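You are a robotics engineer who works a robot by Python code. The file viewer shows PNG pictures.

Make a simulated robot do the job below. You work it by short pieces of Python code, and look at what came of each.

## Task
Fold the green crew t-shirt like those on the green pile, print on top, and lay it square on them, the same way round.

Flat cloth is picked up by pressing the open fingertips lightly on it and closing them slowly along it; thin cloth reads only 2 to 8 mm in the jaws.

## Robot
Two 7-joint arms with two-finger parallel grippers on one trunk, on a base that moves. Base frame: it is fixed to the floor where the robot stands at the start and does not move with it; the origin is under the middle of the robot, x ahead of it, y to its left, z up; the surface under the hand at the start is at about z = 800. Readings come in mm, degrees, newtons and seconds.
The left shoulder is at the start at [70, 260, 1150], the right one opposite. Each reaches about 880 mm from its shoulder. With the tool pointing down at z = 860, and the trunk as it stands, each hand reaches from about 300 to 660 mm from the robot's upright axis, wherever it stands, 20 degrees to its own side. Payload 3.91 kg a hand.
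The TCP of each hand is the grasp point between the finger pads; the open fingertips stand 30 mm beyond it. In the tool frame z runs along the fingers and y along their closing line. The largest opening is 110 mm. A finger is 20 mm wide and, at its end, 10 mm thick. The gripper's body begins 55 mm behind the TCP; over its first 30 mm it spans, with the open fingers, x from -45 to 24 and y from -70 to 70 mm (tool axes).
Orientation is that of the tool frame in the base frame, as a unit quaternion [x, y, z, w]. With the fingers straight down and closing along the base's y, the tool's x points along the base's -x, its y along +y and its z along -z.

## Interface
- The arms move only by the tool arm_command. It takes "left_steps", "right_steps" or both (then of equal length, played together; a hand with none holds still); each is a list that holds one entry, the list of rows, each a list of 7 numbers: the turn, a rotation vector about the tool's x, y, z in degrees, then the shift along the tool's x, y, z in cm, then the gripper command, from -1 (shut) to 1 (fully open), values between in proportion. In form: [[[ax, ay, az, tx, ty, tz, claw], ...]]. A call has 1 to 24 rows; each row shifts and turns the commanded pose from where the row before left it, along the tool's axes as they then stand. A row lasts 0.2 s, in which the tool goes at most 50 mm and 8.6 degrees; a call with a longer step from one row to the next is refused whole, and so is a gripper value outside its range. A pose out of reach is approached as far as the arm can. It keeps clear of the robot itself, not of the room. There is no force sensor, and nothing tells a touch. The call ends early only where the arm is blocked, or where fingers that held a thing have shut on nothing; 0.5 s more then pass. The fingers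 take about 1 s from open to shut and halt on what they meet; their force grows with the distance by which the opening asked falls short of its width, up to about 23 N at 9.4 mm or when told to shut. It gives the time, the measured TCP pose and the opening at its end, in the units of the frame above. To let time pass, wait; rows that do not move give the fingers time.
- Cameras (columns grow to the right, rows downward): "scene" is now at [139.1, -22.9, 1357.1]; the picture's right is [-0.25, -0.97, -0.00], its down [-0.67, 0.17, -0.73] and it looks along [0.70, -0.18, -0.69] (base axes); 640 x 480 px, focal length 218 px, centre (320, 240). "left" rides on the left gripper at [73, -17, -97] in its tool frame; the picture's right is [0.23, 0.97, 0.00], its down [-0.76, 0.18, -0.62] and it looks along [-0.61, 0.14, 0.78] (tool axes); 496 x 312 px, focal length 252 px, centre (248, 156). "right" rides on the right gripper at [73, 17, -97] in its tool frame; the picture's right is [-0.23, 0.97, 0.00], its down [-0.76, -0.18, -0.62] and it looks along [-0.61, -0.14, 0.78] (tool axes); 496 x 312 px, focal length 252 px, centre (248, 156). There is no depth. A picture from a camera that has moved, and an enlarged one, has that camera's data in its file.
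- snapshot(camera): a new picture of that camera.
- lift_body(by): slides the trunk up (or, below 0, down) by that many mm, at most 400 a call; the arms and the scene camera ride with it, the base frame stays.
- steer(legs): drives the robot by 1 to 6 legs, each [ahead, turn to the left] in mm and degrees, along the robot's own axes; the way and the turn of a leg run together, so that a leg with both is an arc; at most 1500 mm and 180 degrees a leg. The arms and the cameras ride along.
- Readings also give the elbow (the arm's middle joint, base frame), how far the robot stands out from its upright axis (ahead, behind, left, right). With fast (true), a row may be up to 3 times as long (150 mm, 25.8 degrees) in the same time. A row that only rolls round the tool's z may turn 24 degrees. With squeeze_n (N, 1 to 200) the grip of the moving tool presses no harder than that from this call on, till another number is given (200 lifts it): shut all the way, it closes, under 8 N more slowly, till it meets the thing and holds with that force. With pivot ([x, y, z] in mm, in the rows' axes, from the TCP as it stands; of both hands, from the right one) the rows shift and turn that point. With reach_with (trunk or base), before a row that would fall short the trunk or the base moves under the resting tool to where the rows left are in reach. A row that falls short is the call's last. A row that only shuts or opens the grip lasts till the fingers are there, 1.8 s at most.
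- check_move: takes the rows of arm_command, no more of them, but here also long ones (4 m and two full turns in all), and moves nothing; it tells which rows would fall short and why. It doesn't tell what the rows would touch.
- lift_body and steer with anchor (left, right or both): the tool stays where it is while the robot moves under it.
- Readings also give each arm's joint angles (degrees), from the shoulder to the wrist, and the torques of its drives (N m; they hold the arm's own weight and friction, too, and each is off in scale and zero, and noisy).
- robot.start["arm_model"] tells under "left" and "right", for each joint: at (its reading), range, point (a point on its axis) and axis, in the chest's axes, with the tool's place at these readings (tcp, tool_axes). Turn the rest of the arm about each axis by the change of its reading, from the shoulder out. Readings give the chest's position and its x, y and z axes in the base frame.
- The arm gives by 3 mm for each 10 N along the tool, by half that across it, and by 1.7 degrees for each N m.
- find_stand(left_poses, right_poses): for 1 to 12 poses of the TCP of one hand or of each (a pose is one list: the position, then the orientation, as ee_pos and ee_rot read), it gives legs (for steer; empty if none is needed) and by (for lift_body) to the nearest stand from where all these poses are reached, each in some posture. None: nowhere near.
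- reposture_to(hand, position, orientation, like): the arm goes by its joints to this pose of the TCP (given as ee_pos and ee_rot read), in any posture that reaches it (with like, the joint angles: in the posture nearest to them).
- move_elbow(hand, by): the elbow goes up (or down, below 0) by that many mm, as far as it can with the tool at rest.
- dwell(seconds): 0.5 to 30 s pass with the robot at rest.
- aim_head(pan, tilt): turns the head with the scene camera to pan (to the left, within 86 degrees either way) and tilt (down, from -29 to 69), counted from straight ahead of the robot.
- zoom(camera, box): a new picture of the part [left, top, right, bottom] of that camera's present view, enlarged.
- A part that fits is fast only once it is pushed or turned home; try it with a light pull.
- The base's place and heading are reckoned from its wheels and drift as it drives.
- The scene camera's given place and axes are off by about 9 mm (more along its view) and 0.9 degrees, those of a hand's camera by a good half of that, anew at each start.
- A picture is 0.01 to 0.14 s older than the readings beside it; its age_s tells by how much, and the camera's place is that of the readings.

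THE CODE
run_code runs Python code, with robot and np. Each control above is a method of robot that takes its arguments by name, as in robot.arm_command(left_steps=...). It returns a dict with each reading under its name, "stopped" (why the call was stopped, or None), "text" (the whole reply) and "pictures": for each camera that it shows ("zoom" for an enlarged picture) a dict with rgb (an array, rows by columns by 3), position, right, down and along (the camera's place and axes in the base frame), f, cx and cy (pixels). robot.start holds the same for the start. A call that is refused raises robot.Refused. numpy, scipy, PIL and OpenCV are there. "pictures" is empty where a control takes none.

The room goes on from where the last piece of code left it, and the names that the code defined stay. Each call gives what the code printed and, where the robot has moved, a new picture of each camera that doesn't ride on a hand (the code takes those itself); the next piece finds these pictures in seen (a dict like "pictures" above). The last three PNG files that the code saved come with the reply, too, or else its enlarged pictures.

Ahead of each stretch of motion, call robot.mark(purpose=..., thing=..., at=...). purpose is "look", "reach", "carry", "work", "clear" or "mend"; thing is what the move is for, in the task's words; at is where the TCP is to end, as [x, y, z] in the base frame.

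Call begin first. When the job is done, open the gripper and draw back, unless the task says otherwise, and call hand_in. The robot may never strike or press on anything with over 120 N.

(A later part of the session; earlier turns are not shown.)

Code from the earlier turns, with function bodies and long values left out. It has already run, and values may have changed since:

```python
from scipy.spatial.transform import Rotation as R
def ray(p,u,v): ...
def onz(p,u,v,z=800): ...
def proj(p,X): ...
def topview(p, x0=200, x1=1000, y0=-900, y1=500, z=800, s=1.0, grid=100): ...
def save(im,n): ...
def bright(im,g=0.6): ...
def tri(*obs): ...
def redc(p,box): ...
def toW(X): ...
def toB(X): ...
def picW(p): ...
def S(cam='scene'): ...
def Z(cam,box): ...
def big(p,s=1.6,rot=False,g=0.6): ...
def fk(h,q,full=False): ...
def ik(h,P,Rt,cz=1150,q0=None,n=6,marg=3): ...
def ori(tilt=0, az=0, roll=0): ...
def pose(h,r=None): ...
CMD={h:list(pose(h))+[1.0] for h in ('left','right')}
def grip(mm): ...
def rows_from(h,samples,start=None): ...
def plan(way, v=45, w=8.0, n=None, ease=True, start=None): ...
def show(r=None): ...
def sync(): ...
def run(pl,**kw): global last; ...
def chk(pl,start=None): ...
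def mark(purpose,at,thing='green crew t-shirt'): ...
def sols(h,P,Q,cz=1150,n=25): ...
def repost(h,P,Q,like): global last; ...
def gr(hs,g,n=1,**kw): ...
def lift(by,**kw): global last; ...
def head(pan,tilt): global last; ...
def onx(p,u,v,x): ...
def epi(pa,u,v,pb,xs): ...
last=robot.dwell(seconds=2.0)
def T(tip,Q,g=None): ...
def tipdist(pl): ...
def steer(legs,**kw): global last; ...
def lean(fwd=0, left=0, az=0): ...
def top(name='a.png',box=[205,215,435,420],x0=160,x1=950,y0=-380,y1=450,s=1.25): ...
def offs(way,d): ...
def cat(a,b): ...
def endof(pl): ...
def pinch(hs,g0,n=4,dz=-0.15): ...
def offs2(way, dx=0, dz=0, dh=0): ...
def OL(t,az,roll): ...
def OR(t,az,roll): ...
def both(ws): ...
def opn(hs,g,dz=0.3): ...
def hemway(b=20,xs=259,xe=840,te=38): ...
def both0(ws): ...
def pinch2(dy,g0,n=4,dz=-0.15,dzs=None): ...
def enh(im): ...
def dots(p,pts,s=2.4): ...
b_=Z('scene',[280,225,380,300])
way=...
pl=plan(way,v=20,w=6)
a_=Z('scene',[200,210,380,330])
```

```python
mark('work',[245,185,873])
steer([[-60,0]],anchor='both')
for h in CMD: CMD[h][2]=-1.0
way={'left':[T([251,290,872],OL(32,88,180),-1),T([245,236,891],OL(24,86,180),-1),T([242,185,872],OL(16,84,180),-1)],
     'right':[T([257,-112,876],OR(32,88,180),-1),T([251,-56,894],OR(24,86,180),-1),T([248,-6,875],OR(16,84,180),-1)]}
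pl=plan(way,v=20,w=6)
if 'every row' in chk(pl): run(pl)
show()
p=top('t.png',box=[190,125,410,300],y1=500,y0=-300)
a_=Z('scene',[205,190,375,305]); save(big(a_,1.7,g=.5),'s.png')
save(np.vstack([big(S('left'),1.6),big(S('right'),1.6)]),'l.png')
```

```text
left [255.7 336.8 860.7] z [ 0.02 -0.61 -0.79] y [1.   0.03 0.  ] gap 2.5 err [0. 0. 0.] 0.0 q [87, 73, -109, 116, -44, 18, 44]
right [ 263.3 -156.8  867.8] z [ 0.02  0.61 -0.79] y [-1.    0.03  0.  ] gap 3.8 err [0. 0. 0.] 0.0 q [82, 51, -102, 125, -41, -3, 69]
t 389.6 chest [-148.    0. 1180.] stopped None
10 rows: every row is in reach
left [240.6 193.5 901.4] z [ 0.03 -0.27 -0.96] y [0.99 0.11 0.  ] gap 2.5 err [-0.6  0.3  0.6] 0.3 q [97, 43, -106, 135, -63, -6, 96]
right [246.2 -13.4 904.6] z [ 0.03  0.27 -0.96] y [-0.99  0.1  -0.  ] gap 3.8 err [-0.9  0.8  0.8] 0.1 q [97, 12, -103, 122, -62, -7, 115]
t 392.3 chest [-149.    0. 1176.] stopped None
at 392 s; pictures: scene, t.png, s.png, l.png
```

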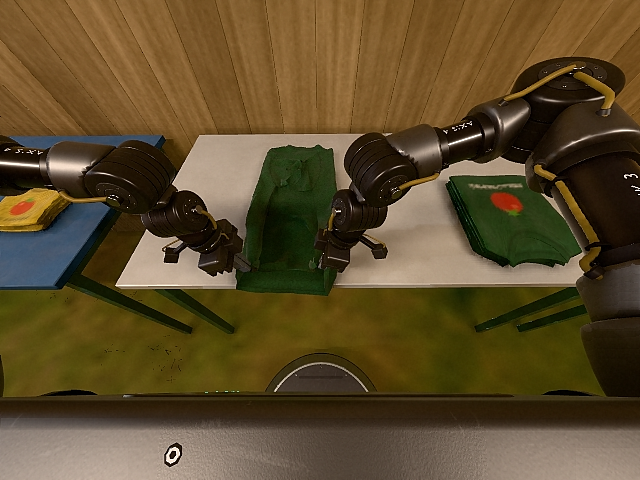

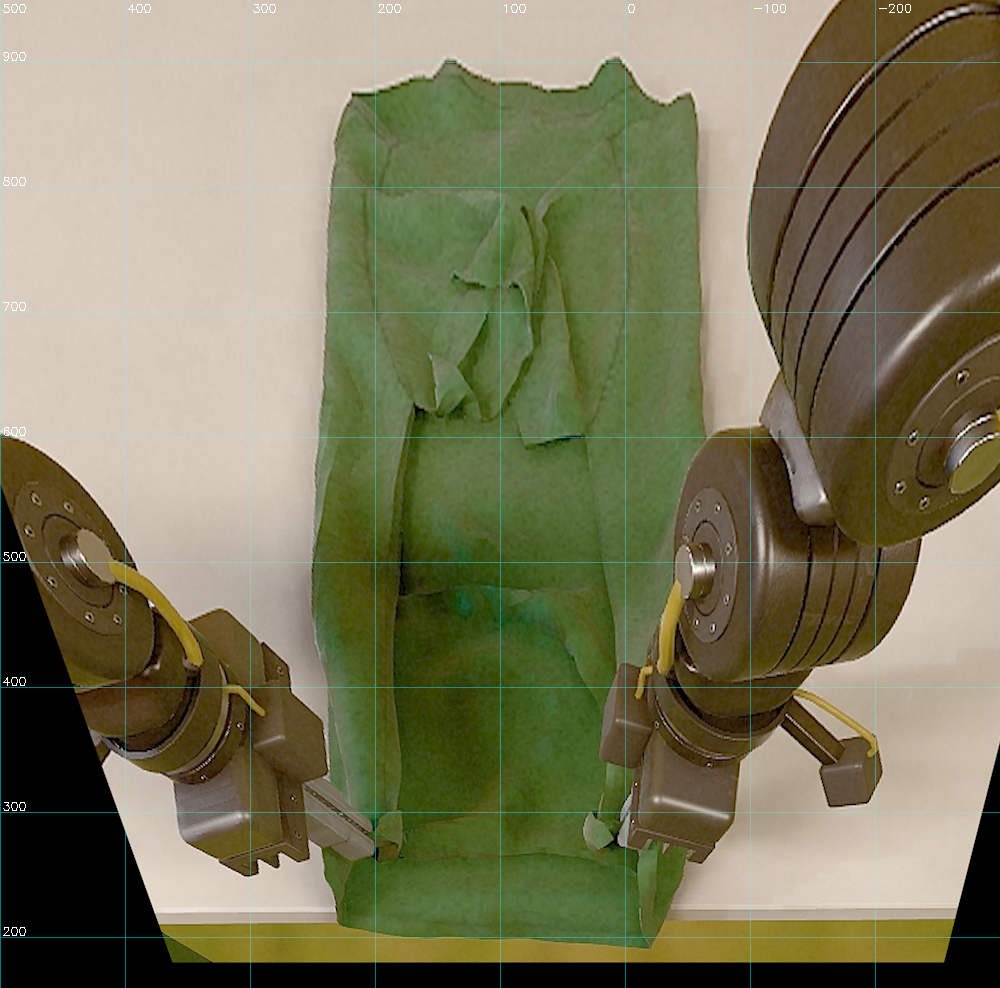

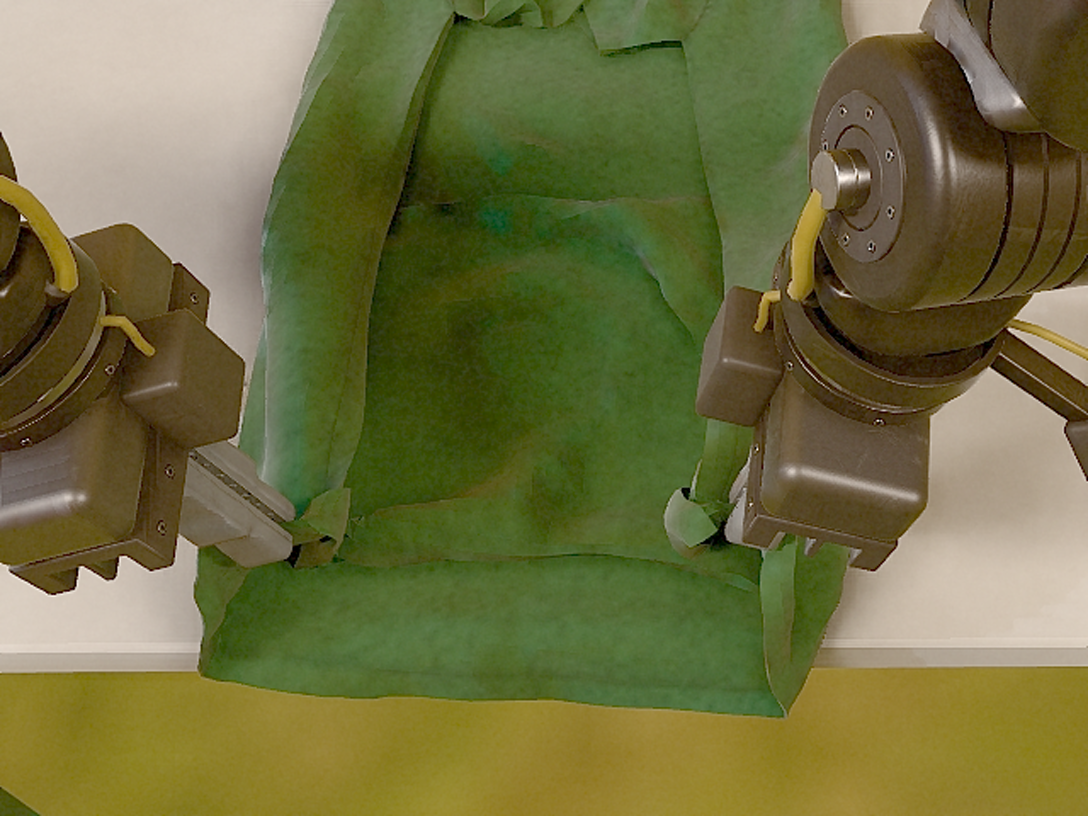

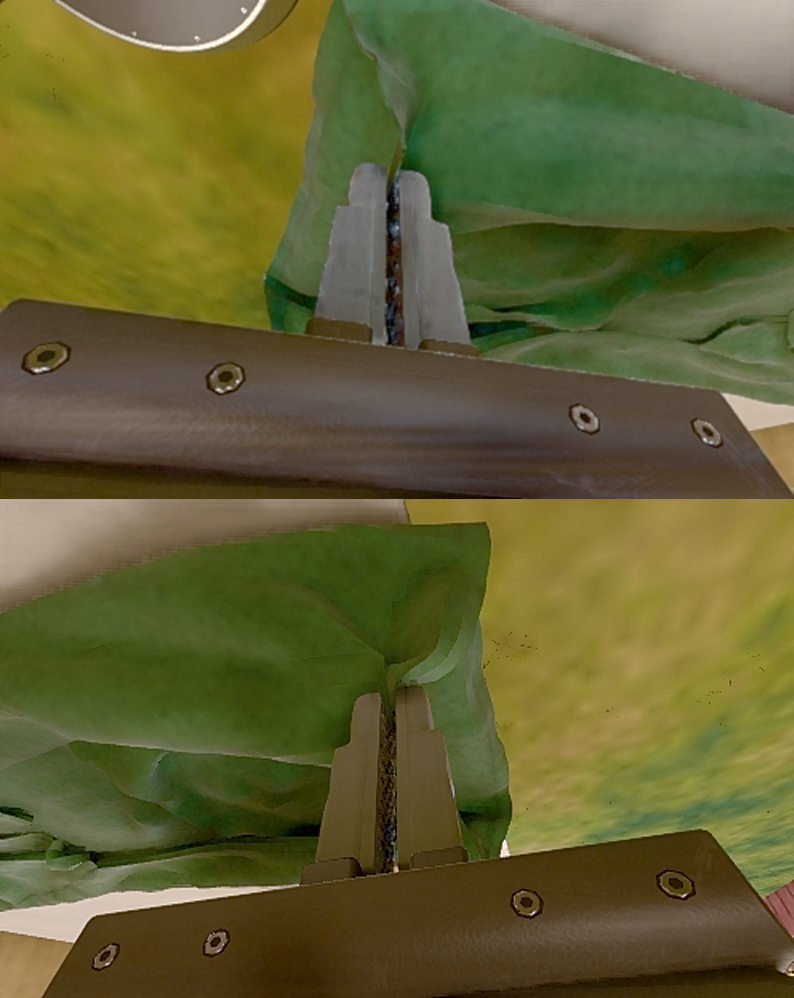

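```python
mark('work',[236,158,819])
way={'left':[T([238,168,845],OL(14,84,180),-1),T([234,158,819],OL(12,84,180),-1)],
     'right':[T([242,4,848],OR(14,84,180),-1),T([238,12,821],OR(12,84,180),-1)]}
pl=plan(way,v=18,w=6)
if 'every row' in chk(pl):
    run(pl)
    mark('clear',[262,215,895])
    opn(['left','right'],28)
    way={'left':[T([238,166,850],OL(12,86,180),grip(34)),T([262,225,895],OL(14,90,180),grip(36))],
         'right':[T([242,4,852],OR(12,86,180),grip(34)),T([262,-55,895],OR(14,90,180),grip(36))]}
    pl=plan(way,v=32,w=6)
    if 'every row' in chk(pl): run(pl)
show()
p=top('t.png',box=[190,125,410,300],y1=500,y0=-300)
a_=Z('scene',[215,195,365,305]); save(big(a_,1.7,g=.5),'s.png')
save(np.vstack([big(S('left'),1.6),big(S('right'),1.6)]),'l.png')
```

```text
5 rows: every row is in reach
5 rows: every row is in reach
left [261.4 232.9 924.7] z [-0.   -0.24 -0.97] y [ 1. -0. -0.] gap 34.5 err [-0.6  0.6  0.6] 0.0 q [102, 47, -107, 131, -65, 3, 83]
right [261.2 -61.6 925. ] z [ 0.    0.24 -0.97] y [-1. -0. -0.] gap 34.6 err [-0.8  0.7  0.9] 0.2 q [100, 19, -103, 124, -63, -1, 104]
t 396.9 chest [-148.    0. 1180.] stopped None
at 397 s; pictures: scene, t.png, s.png, l.png
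```

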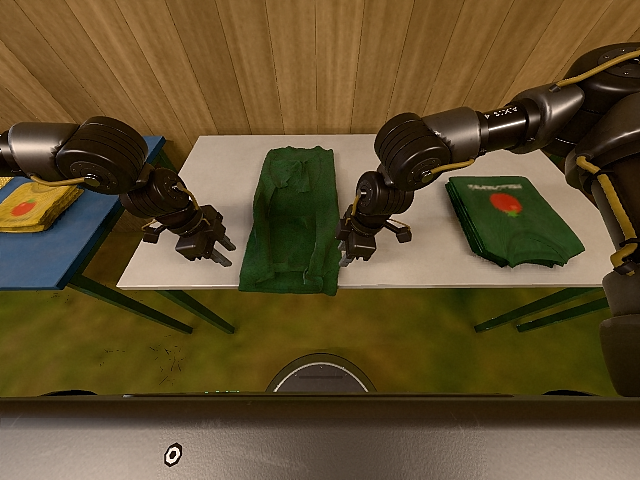

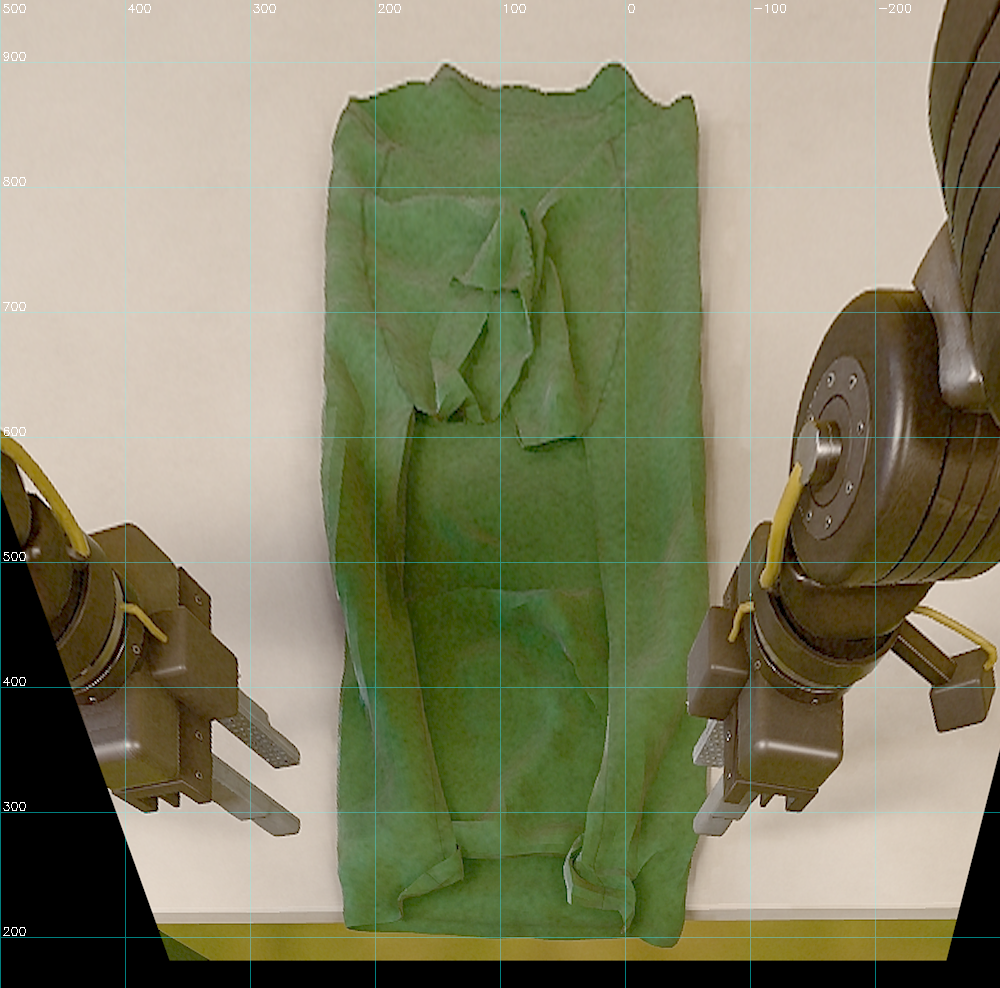

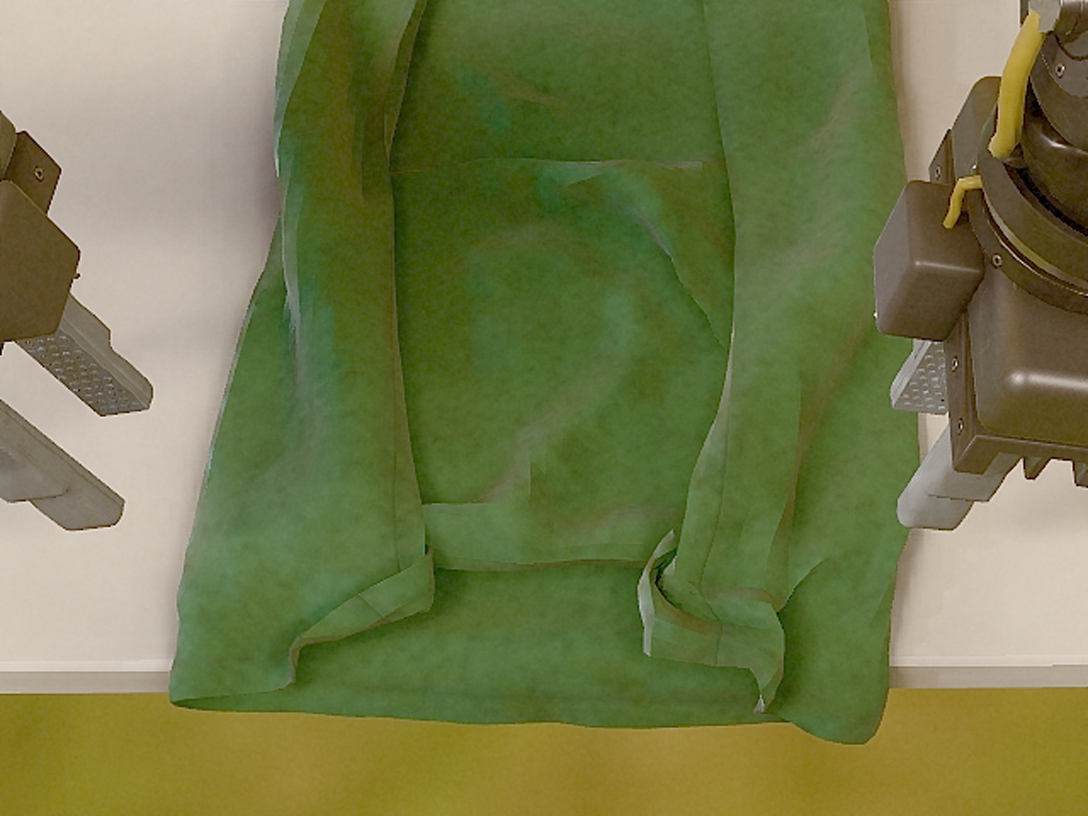

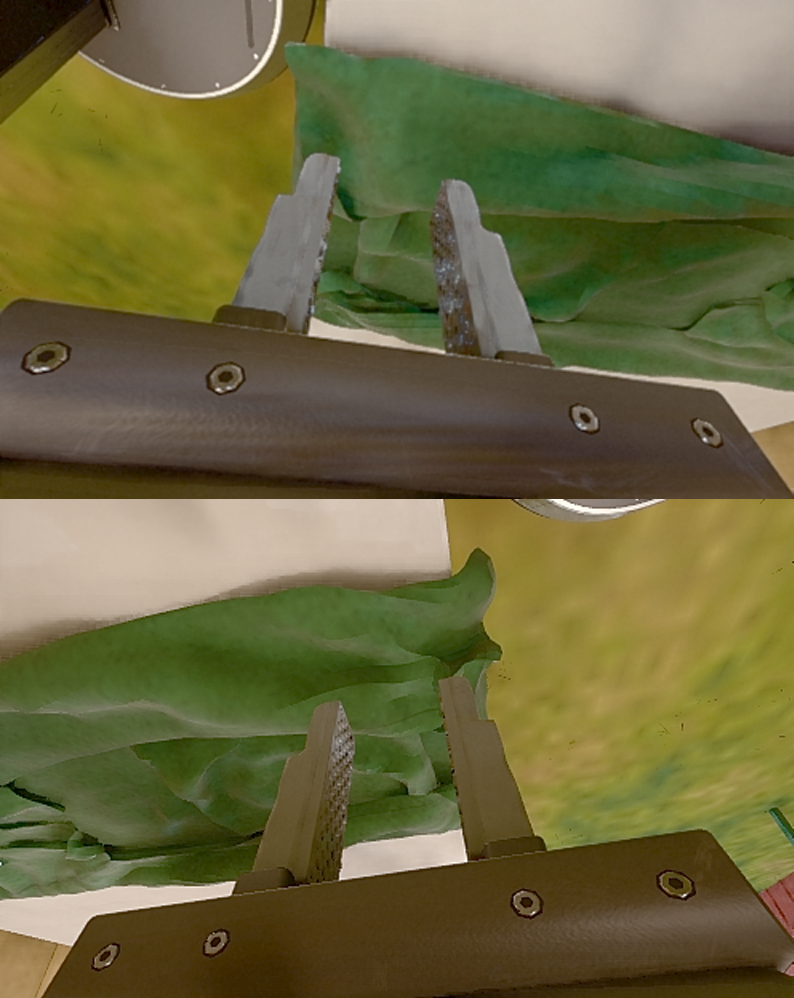

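```python
mark('reach',[272,95,850])
ps0=Z('scene',[255,245,325,300])
way={'left':[T([272,95,850],OL(8,90,180),grip(36))],'right':[T([255,-75,890],OR(14,90,180),grip(44))]}
pl=plan(way,v=36,w=8)
if 'every row' in chk(pl): run(pl)
show()
L_=S('left');R_=S('right')
save(dots(L_,[(265,95,803),(265,60,803),(265,130,803),(222,95,800)]),'l.png');save(big(R_,2.4,g=.5),'r.png');save(big(ps0,1.6,g=.5),'s.png')
```

```text
5 rows: every row is in reach
left [271.2  99.2 880.8] z [ 0.   -0.14 -0.99] y [1. 0. 0.] gap 34.5 err [-0.8 -0.   1.1] 0.2 q [96, 20, -107, 121, -66, -4, 100]
right [255.  -81.5 920.9] z [ 0.    0.24 -0.97] y [-1. -0. -0.] gap 42.8 err [-0.   0.8  1.8] 0.2 q [99, 22, -103, 127, -64, -2, 104]
t 398.5 chest [-148.    0. 1180.] stopped None
at 398 s; pictures: scene, l.png, r.png, s.png
```

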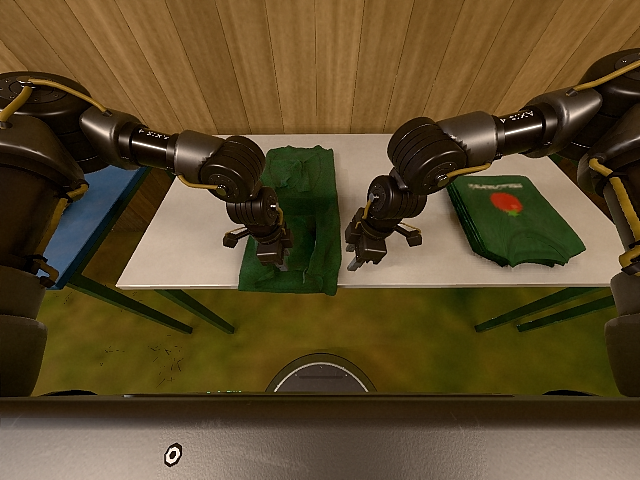

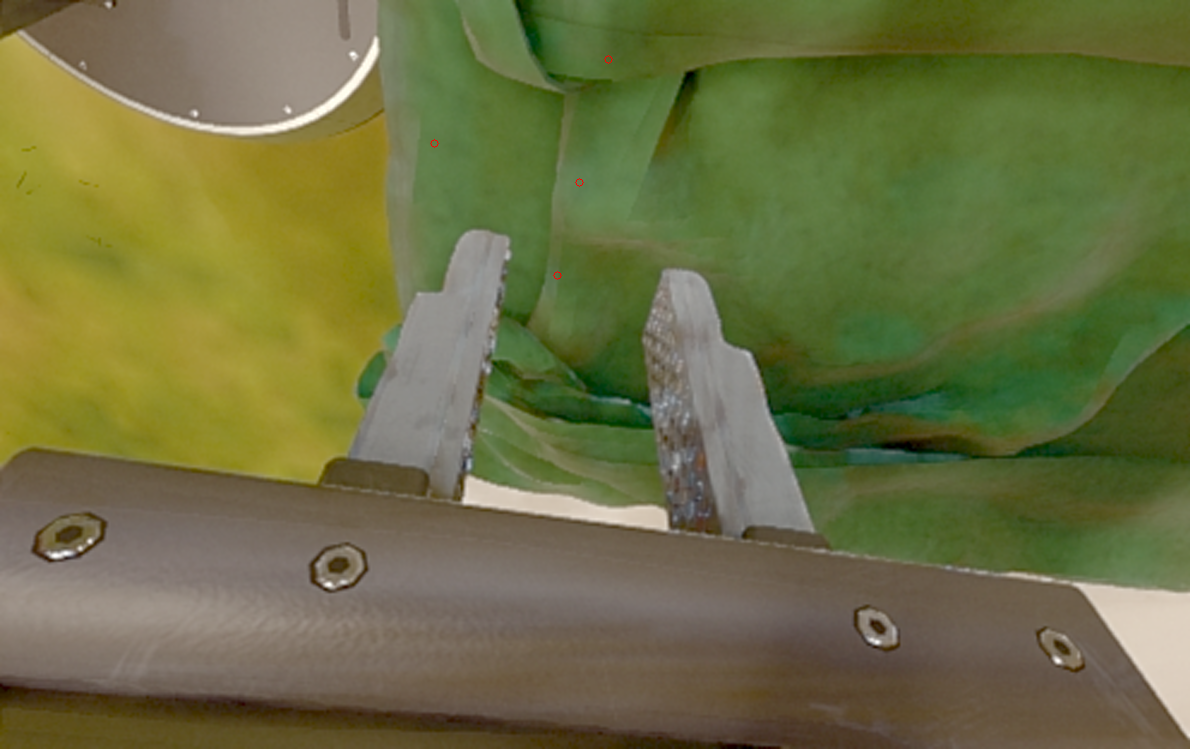

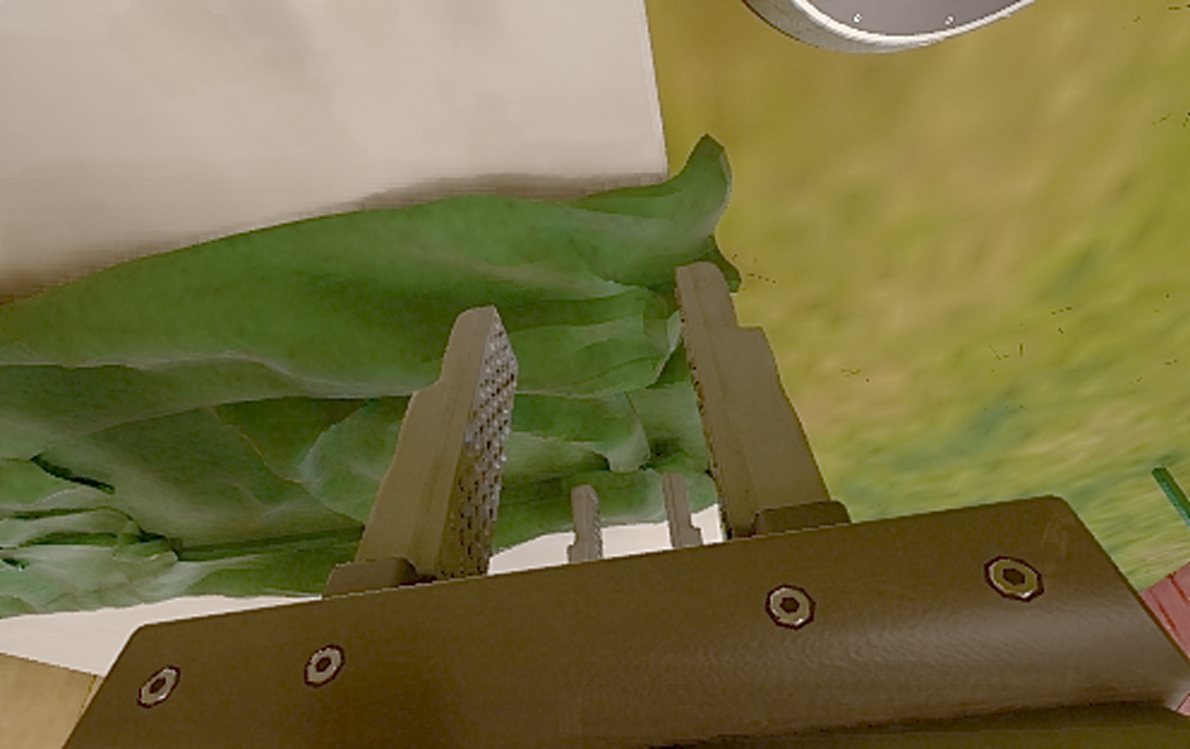

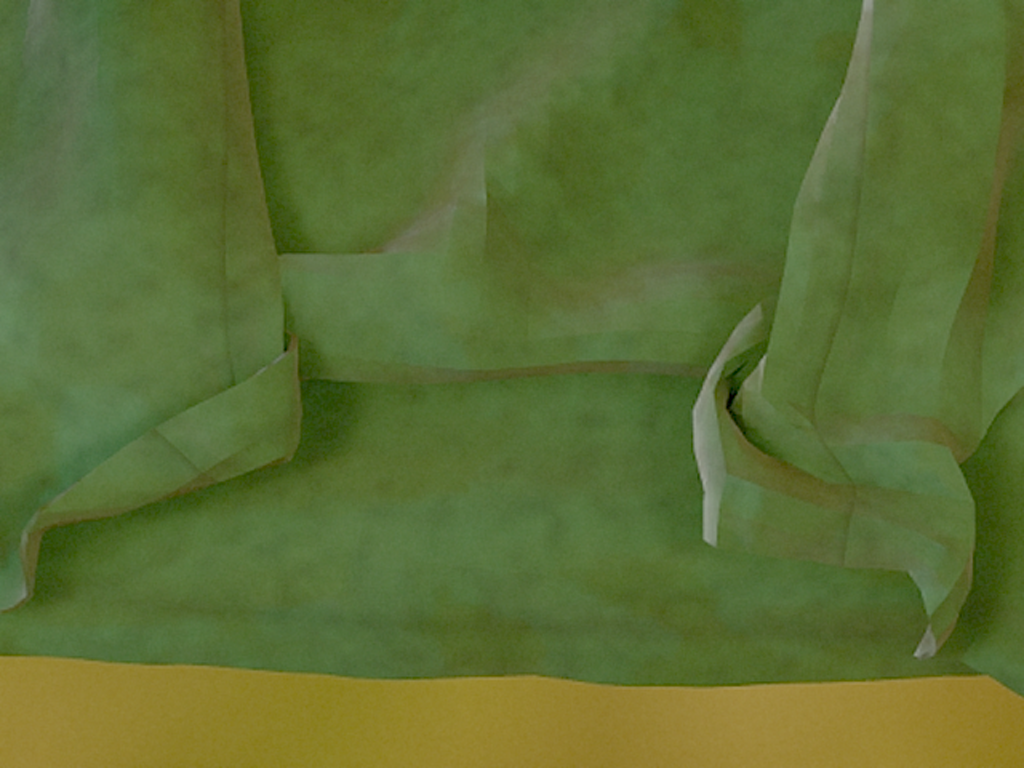

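```python
mark('reach',[267,88,804])
run(plan({'left':[T([267,88,803.8],OL(6,90,180),grip(36))]},v=20))
pinch(['left'],36,dz=-0.1);show()
if last['left_finger_gap']>0.5:
    mark('work',[218,88,818])
    run(plan({'left':[T([250,88,820],OL(6,90,180),-1),T([222,88,818],OL(6,90,180),-1)]},v=15))
show()
save(big(S('left'),2.2,g=.5),'l.png');save(big(S('right'),2.2,g=.5),'r.png')
p=top('t.png',box=[190,125,410,300],y1=500,y0=-300)
```

```text
left [266.4  90.7 834.8] z [ 0.   -0.1  -0.99] y [ 1. -0.  0.] gap 5.7 err [-0.6 -0.4  1.3] 0.1 q [91, 16, -110, 117, -66, -9, 98]
right [254.7 -82.  919.6] z [ 0.    0.24 -0.97] y [-1. -0. -0.] gap 42.8 err [-0.3  0.3  0.5] 0.2 q [99, 22, -103, 127, -63, -3, 104]
t 407.0 chest [-149.    0. 1181.] stopped None
left [221.6  91.  848.9] z [ 0.   -0.1  -0.99] y [1. 0. 0.] gap 2.5 err [-0.4 -0.2  1.1] 0.2 q [92, 15, -109, 127, -69, -12, 109]
right [254.9 -81.9 919.5] z [ 0.    0.24 -0.97] y [-1. -0. -0.] gap 42.8 err [-0.1  0.3  0.4] 0.1 q [99, 22, -103, 127, -63, -3, 104]
t 408.5 chest [-148.    0. 1181.] stopped None
at 409 s; pictures: scene, l.png, r.png, t.png
```

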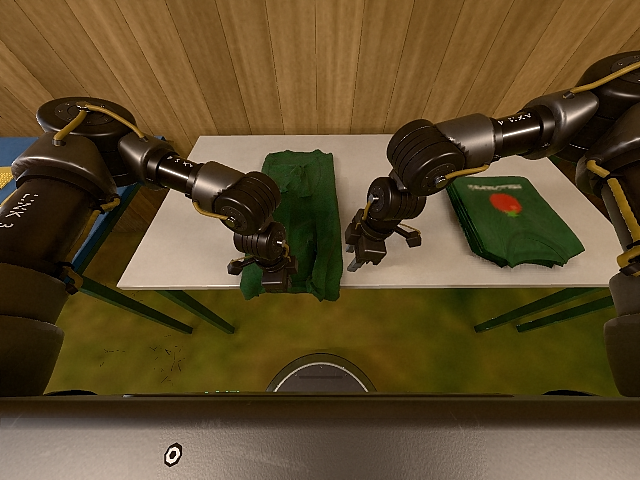

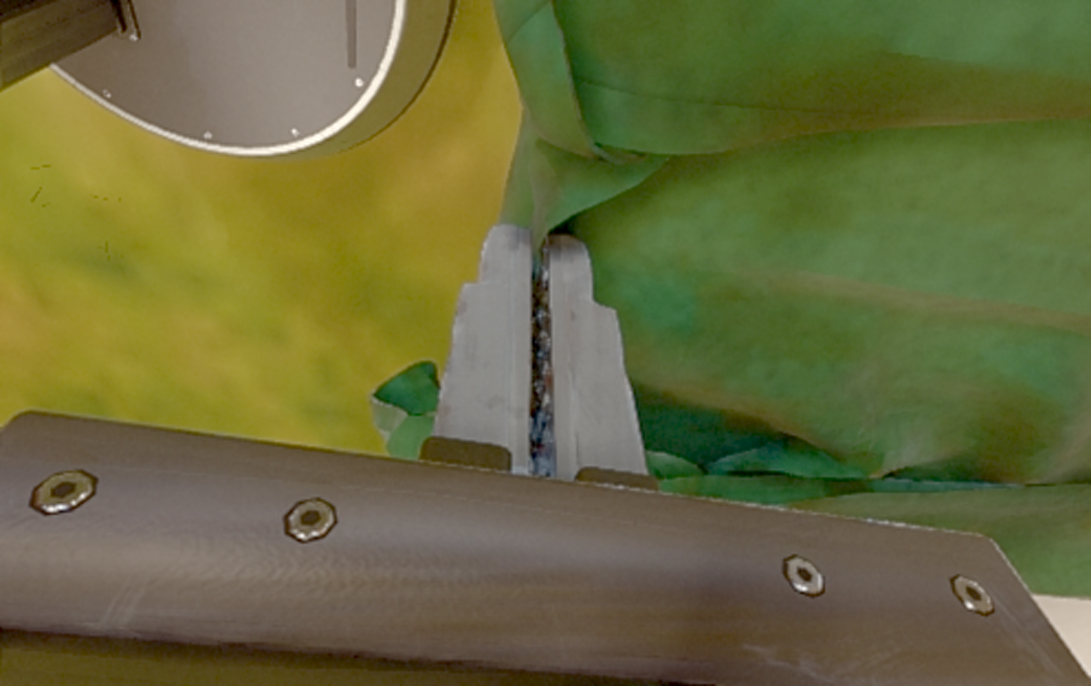

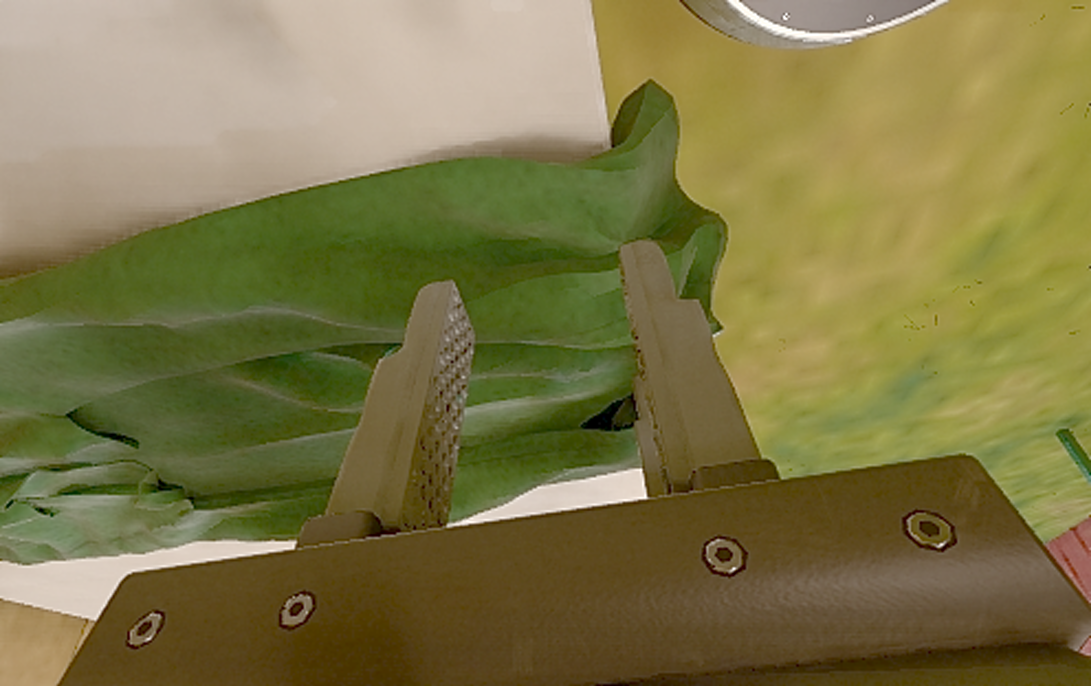

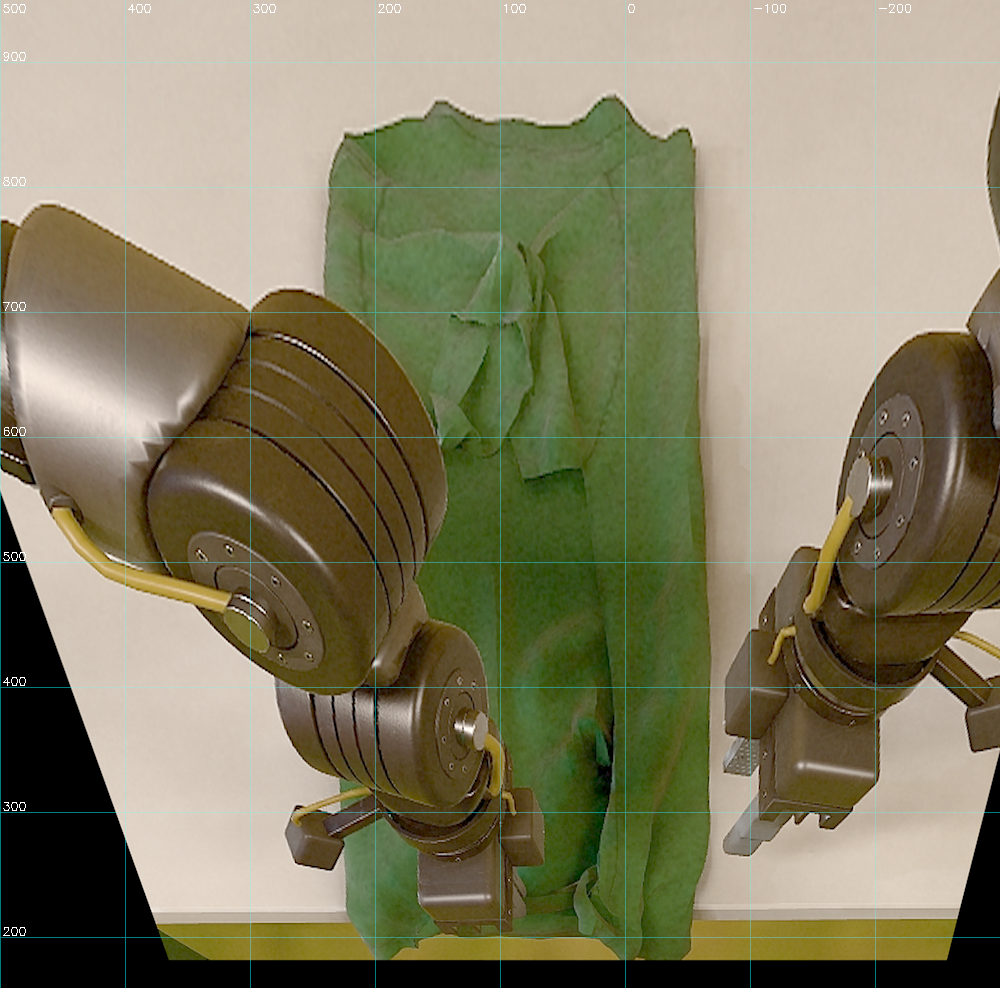

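```python
mark('clear',[205,250,880])
run(plan({'left':[T([214,88,812],OL(6,90,180),-1)]},v=15))
opn(['left'],34)
way={'left':[T([212,100,850],OL(8,90,180),grip(40)),T([215,250,885],OL(18,80,190),grip(56))],'right':[T([235,-78,888],OR(16,85,185),grip(50)),T([215,-80,885],OR(18,80,190),grip(56))]}
pl=plan(way,v=36,w=8)
if 'every row' in chk(pl): run(pl)
show()
p=top('t.png',box=[190,125,410,320],y1=500,y0=-300,x0=130)
ps0=Z('scene',[225,240,355,320]); save(big(ps0,1.7,g=.5),'s.png')
L_=S('left');R_=S('right')
save(np.vstack([big(L_,2),big(R_,2)]),'l.png')
```

```text
7 rows: every row is in reach
left [212.4 259.6 914.1] z [ 0.05 -0.3  -0.95] y [1.   0.01 0.05] gap 56.5 err [-1.   0.4  0.6] 0.1 q [98, 58, -104, 142, -64, -4, 81]
right [213.6 -89.  914.1] z [ 0.05  0.3  -0.95] y [-1.    0.01 -0.05] gap 56.7 err [0.2 0.1 0.6] 0.2 q [97, 24, -103, 138, -63, -13, 111]
t 413.3 chest [-1.48e+02  1.00e+00  1.18e+03] stopped None
at 413 s; pictures: scene, t.png, s.png, l.png
```

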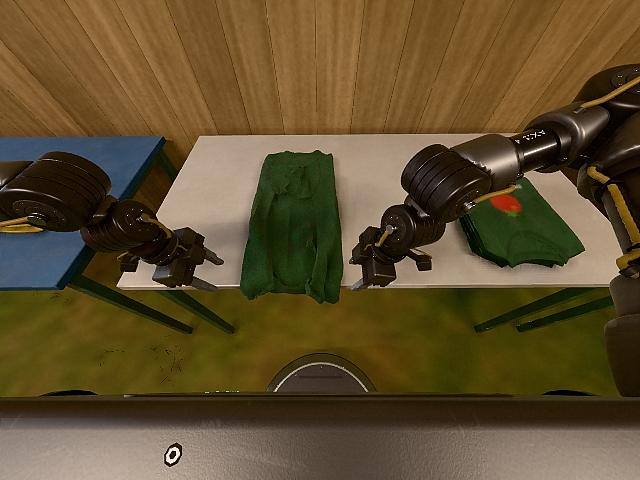

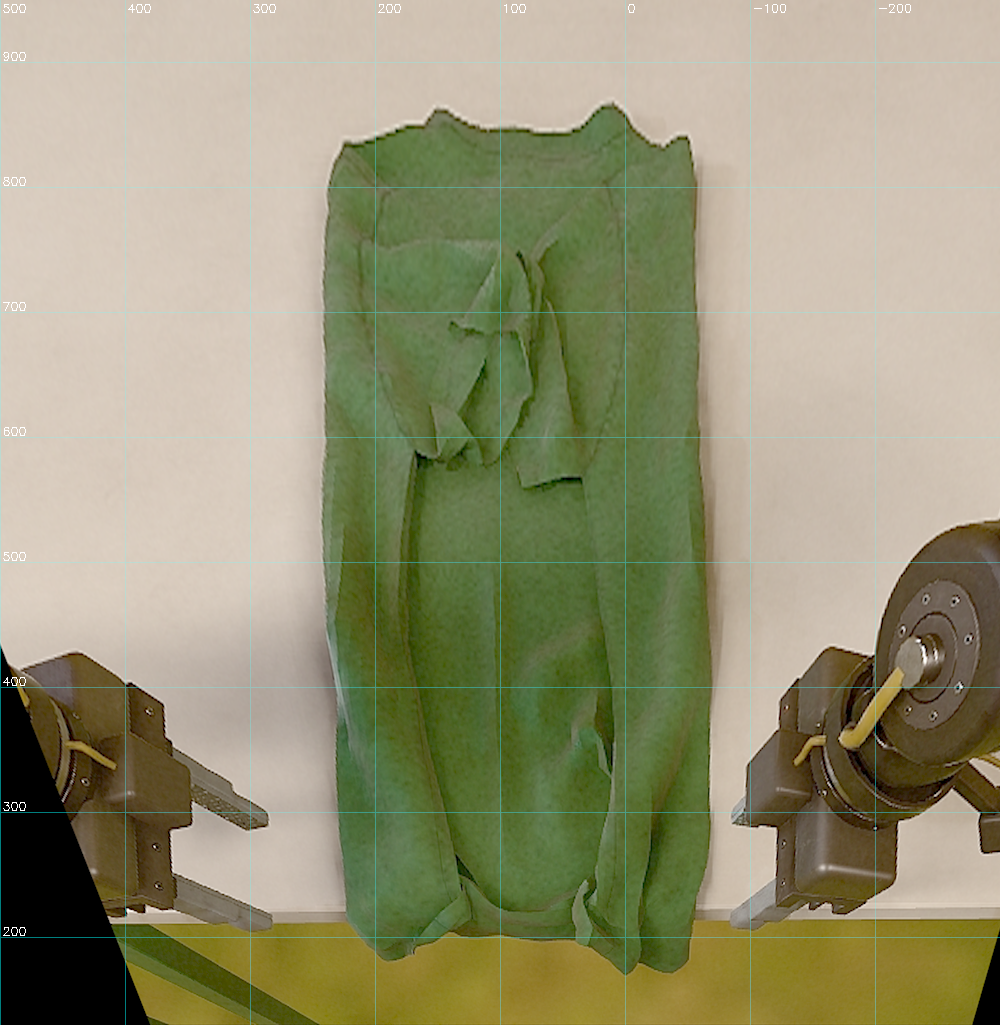

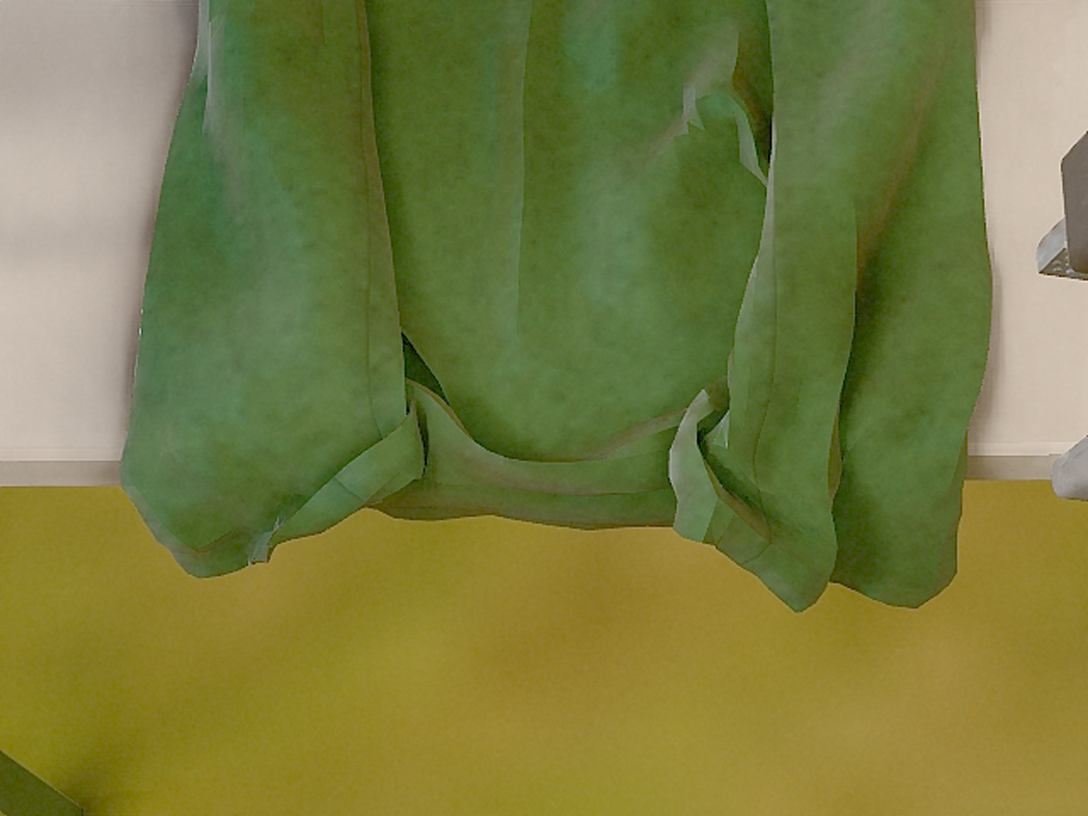

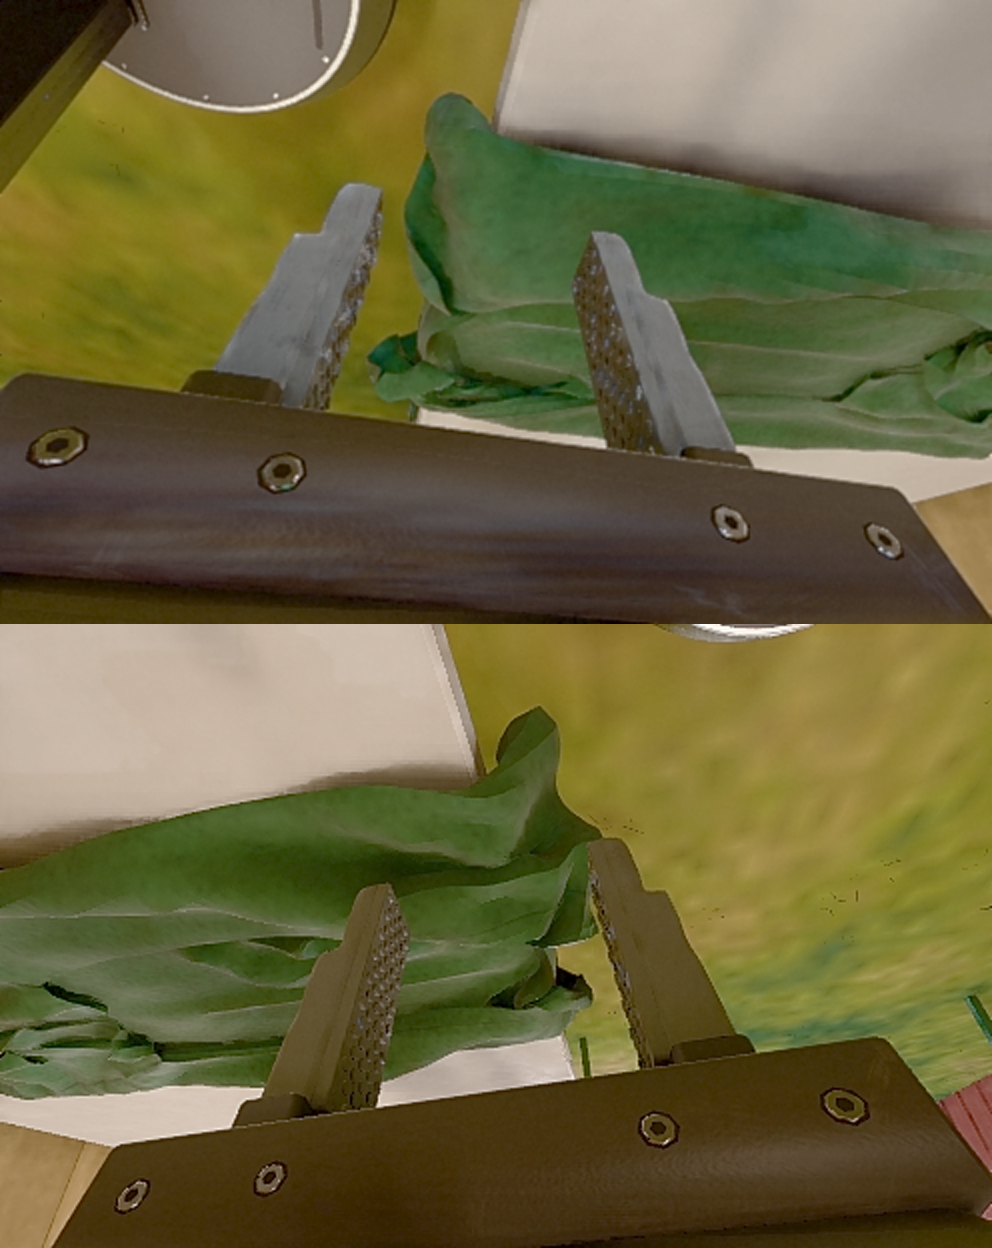

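```python
print('edge L',[onz(L_,u/2,v/2,799).round(1) for u,v in ((503,130),(533,0))])
print('edge R',[onz(R_,u/2,(v-624)/2,799).round(1) for u,v in ((473,770),(430,626))])
print('Lcorner',tri((ps0,122/1.7,485/1.7),(L_,450/2,95/2)))
print('Lfront',tri((ps0,200/1.7,577/1.7),(L_,408/2,215/2)))
for c in ((955,572),(915,607),(962,520)):
    print('Rcorner',c,tri((ps0,c[0]/1.7,c[1]/1.7),(R_,540/2,(708-624)/2)))
print('Rflap',tri((ps0,800/1.7,611/1.7),(R_,600/2,(838-624)/2)))
print('Rflap L',tri((ps0,800/1.7,611/1.7),(L_,370/2,365/2)))
zl=Z('left',[170,20,310,220]);zr=Z('right',[190,20,330,220])
save(np.hstack([big(zl,1.5,g=.5),big(zr,1.5,g=.5)]),'l.png')
print(robot.start['text'][:1500])
```

```text
edge L [array([221.5, 224.5, 799. ]), array([219.1, 277.6, 799. ])]
edge R [array([230.8, -47. , 799. ]), array([ 229.7, -108.1,  799. ])]
Lcorner (array([206. , 226.9, 793.3]), [9.7, 9.7])
Lfront (array([181.7, 184.2, 816.5]), [5.2, 5.2])
Rcorner (955, 572) (array([196.4, -52.6, 770.8]), [2.3, 2.3])
Rcorner (915, 607) (array([194.8, -39.3, 747.6]), [4.9, 4.9])
Rcorner (962, 520) (array([202.2, -57.3, 784.8]), [4.9, 4.9])
Rflap (array([1.746e+02, 5.000e-01, 8.042e+02]), [4.8, 4.8])
Rflap L (array([170.5,  -1.3, 804.6]), [0.8, 0.8])
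time: 0.0
left_ee_pos: [374.7, 97.3, 1130.8]
left_ee_rot: [-0.001, 1.0, 0.0, -0.001]
left_finger_gap: 110.0
left_joint angles: [137.4, 17.5, -98.0, 121.9, -69.3, 41.5, -160.9]
left_joint torques: [14.85, 1.67, 6.54, -5.75, 0.25, 0.04, -0.25]
left_elbow: [324.0, 345.0, 1420.0]
right_ee_pos: [446.0, -353.3, 1113.0]
right_ee_rot: [0.001, 1.0, 0.0, 0.0]
right_finger_gap: 110.0
right_joint angles: [-31.4, 138.0, 47.1, 113.9, -75.6, 37.3, 150.6]
right_joint torques: [21.48, 6.27, 6.28, -2.8, -0.09, -0.17, -0.04]
right_elbow: [243.0, -496.0, 1392.0]
trunk travel left (down, up): [-660.0, 280.0]
robot x, y, heading: [-1.3, -2.6, -0.0]
stands out: [500.0, 280.0, 410.0, 580.0]
chest position: [0.2, -0.1, 1150.3]
chest axes: [[1.0, 0.0, -0.0001], [0.0, 1.0, 0.0001], [0.0001, -0.0001, 1.0]]
head pan, tilt: [-14.3, 43.5]
at 413 s; pictures: l.png
```

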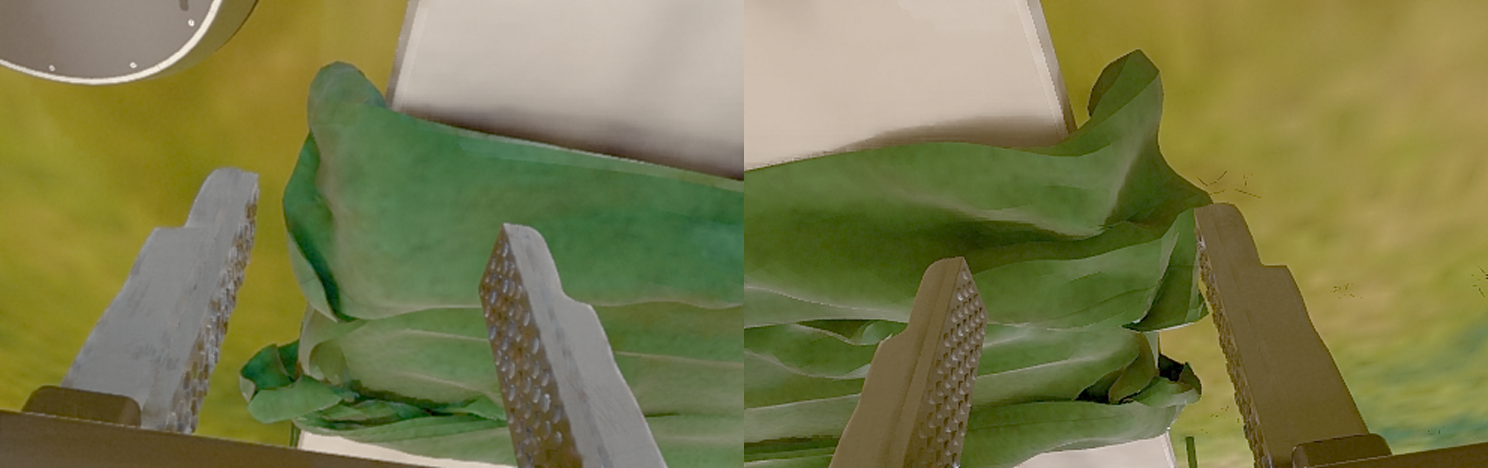

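```python
QS={'left':OL(65,10,270),'right':OR(65,10,270)}
def PQ(h,t): return R.from_euler('y',65-t,degrees=True)*QS[h]   # pure pitch, t = forward lean
def bp(ws): return {'left':[T([x,yl,z],PQ('left',t),g) for x,yl,yr,z,t,g in ws],'right':[T([x,yr,z],PQ('right',t),g) for x,yl,yr,z,t,g in ws]}
print(PQ('left',0).apply([0,0,1]).round(2),PQ('left',0).apply([0,1,0]).round(2))
YL,YR=178,5
sc=[(130,YL,YR,800,60,grip(100)),(185,YL,YR,782,65,grip(100)),(225,YL,YR,785,65,grip(100)),(208,YL,YR,806,65,-1)]
dr=[(150,YL,YR,900,50,-1),(15,YL,YR,1028,22,-1),(78,YL,YR,1072,12,-1),(200,YL,YR,1102,0,-1)]
for dx,dz,te in ((-207,0,20),(-207,-60,15),(-170,0,15),(-170,-60,5),(-140,0,5)):
    ld=[(320,YL,YR,1060,0,-1),(420,YL,YR,960,te*.5,-1),(462,YL,YR,826,te,-1),(510,YL,YR,835,te+12,-1)]
    print(dx,dz,te);chk(plan(offs2(bp([(215+dx,240,-70,885,20,-1)]+sc+dr+ld),dx,dz,0)))
```

```text
[-0.01 -0.16 -0.99] [ 1.   -0.07  0.01]
-207 0 20
34 rows: left hand would fall short: row 2, 3, 4, 5, 6, 7, 10, 11, 12, 13, 14, 20, 21, 22, 23, 24 (row 2: joint 3, 4 at its end (1 is at the shoulder); short by 6.0 mm and 7.0 degrees; the last pose is in reach with the trunk moved by -50.0 mm; with reach_with the robot looks for a place from which the rows are in reach)
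right hand would fall short: row 3, 4, 5, 6, 7, 19, 20, 21, 22, 23, 24 (row 3: the arm would meet the robot's body; short by 4.0 mm and 3.0 degrees; no clear posture reaches the last pose from here; it does with the base 100.0 mm ahead and 0.0 to the left and the trunk moved by -150.0; with reach_with the robot looks for a place from which the rows are in reach)
-207 -60 15
34 rows: left hand would fall short: row 1, 2, 3, 4, 5, 6, 7, 10, 11, 12, 13, 14, 15, 16, 17, 18, 19, 20, 21, 22, 23, 24 (row 1: joint 4 at its end (1 is at the shoulder); short by 7.0 mm and 1.0 degrees; no clear posture reaches the last pose from here; it does with the base 100.0 mm ahead and 0.0 to the left; with reach_with the robot looks for a place from which the rows are in reach)
right hand would fall short: row 3, 4, 5, 6, 7, 8, 9, 10, 11, 12, 19, 20, 21, 22, 23, 24 (row 3: joint 3, 4 at its end (1 is at the shoulder); short by 19.0 mm and 15.0 degrees; no clear posture reaches the last pose from here; it does with the base 200.0 mm ahead and 0.0 to the left; with reach_with the robot looks for a place from which the rows are in reach)
-170 0 15
34 rows: left hand would fall short: row 2, 3, 4, 5, 6, 7, 8, 9, 10, 11, 12, 13, 14, 15, 16, 17, 18, 19, 20, 21, 22 (row 2: joint 3, 4 at its end (1 is at the shoulder); short by 7.0 mm and 7.0 degrees; another posture of the arm reaches the last pose; with reach_with the robot looks for a place from which the rows are in reach)
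right hand would fall short: row 3, 4, 5, 6, 7, 8, 9, 10, 20, 21, 22, 23, 24 (row 3: the arm would meet the robot's body; short by 6.0 mm and 4.0 degrees; no clear posture reaches the last pose from here; it does with the base 100.0 mm ahead and 0.0 to the left; with reach_with the robot looks for a place from which the rows are in reach)
-170 -60 5
34 rows: left hand would fall short: row 1, 2, 3, 4, 5, 6, 7, 10, 11, 12, 13, 14, 15, 16, 17, 18, 19, 20, 21, 22, 23, 24 (row 1: joint 4 at its end (1 is at the shoulder); short by 7.0 mm and 1.0 degrees; no clear posture reaches the last pose from here; it does with the base 100.0 mm ahead and 0.0 to the left; it does with the tool turned by [-11.0, -28.0, 4.0] degrees about the base axes; with reach_with the robot looks for a place from which the rows are in reach)
right hand would fall short: row 3, 4, 5, 6, 7, 8, 9, 10, 11, 12, 13, 19, 20, 21, 22, 23, 24 (row 3: joint 3, 4 at its end (1 is at the shoulder); short by 19.0 mm and 15.0 degrees; no clear posture reaches the last pose from here; it does with the base 200.0 mm ahead and 0.0 to the left; with reach_with the robot looks for a place from which the rows are in reach)
-140 0 5
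34 rows: left hand would fall short: row 2, 3, 4, 5, 6, 7, 10, 11, 12, 13, 14, 15, 16, 17, 18, 19, 20, 21, 22, 23, 24 (row 2: joint 3, 4 at its end (1 is at the shoulder); short by 6.0 mm and 7.0 degrees; another posture of the arm reaches the last pose; with reach_with the robot looks for a place from which the rows are in reach)
right hand would fall short: row 3, 4, 5, 6, 7, 8, 9, 10, 11, 12, 13, 14, 21, 22, 23, 24 (row 3: the arm would meet the robot's body; short by 7.0 mm and 5.0 degrees; no clear posture reaches the last pose from here; it does with the base 100.0 mm ahead and 0.0 to the left; with reach_with the robot looks for a place from which the rows are in reach)
at 413 s; pictures: scene
```

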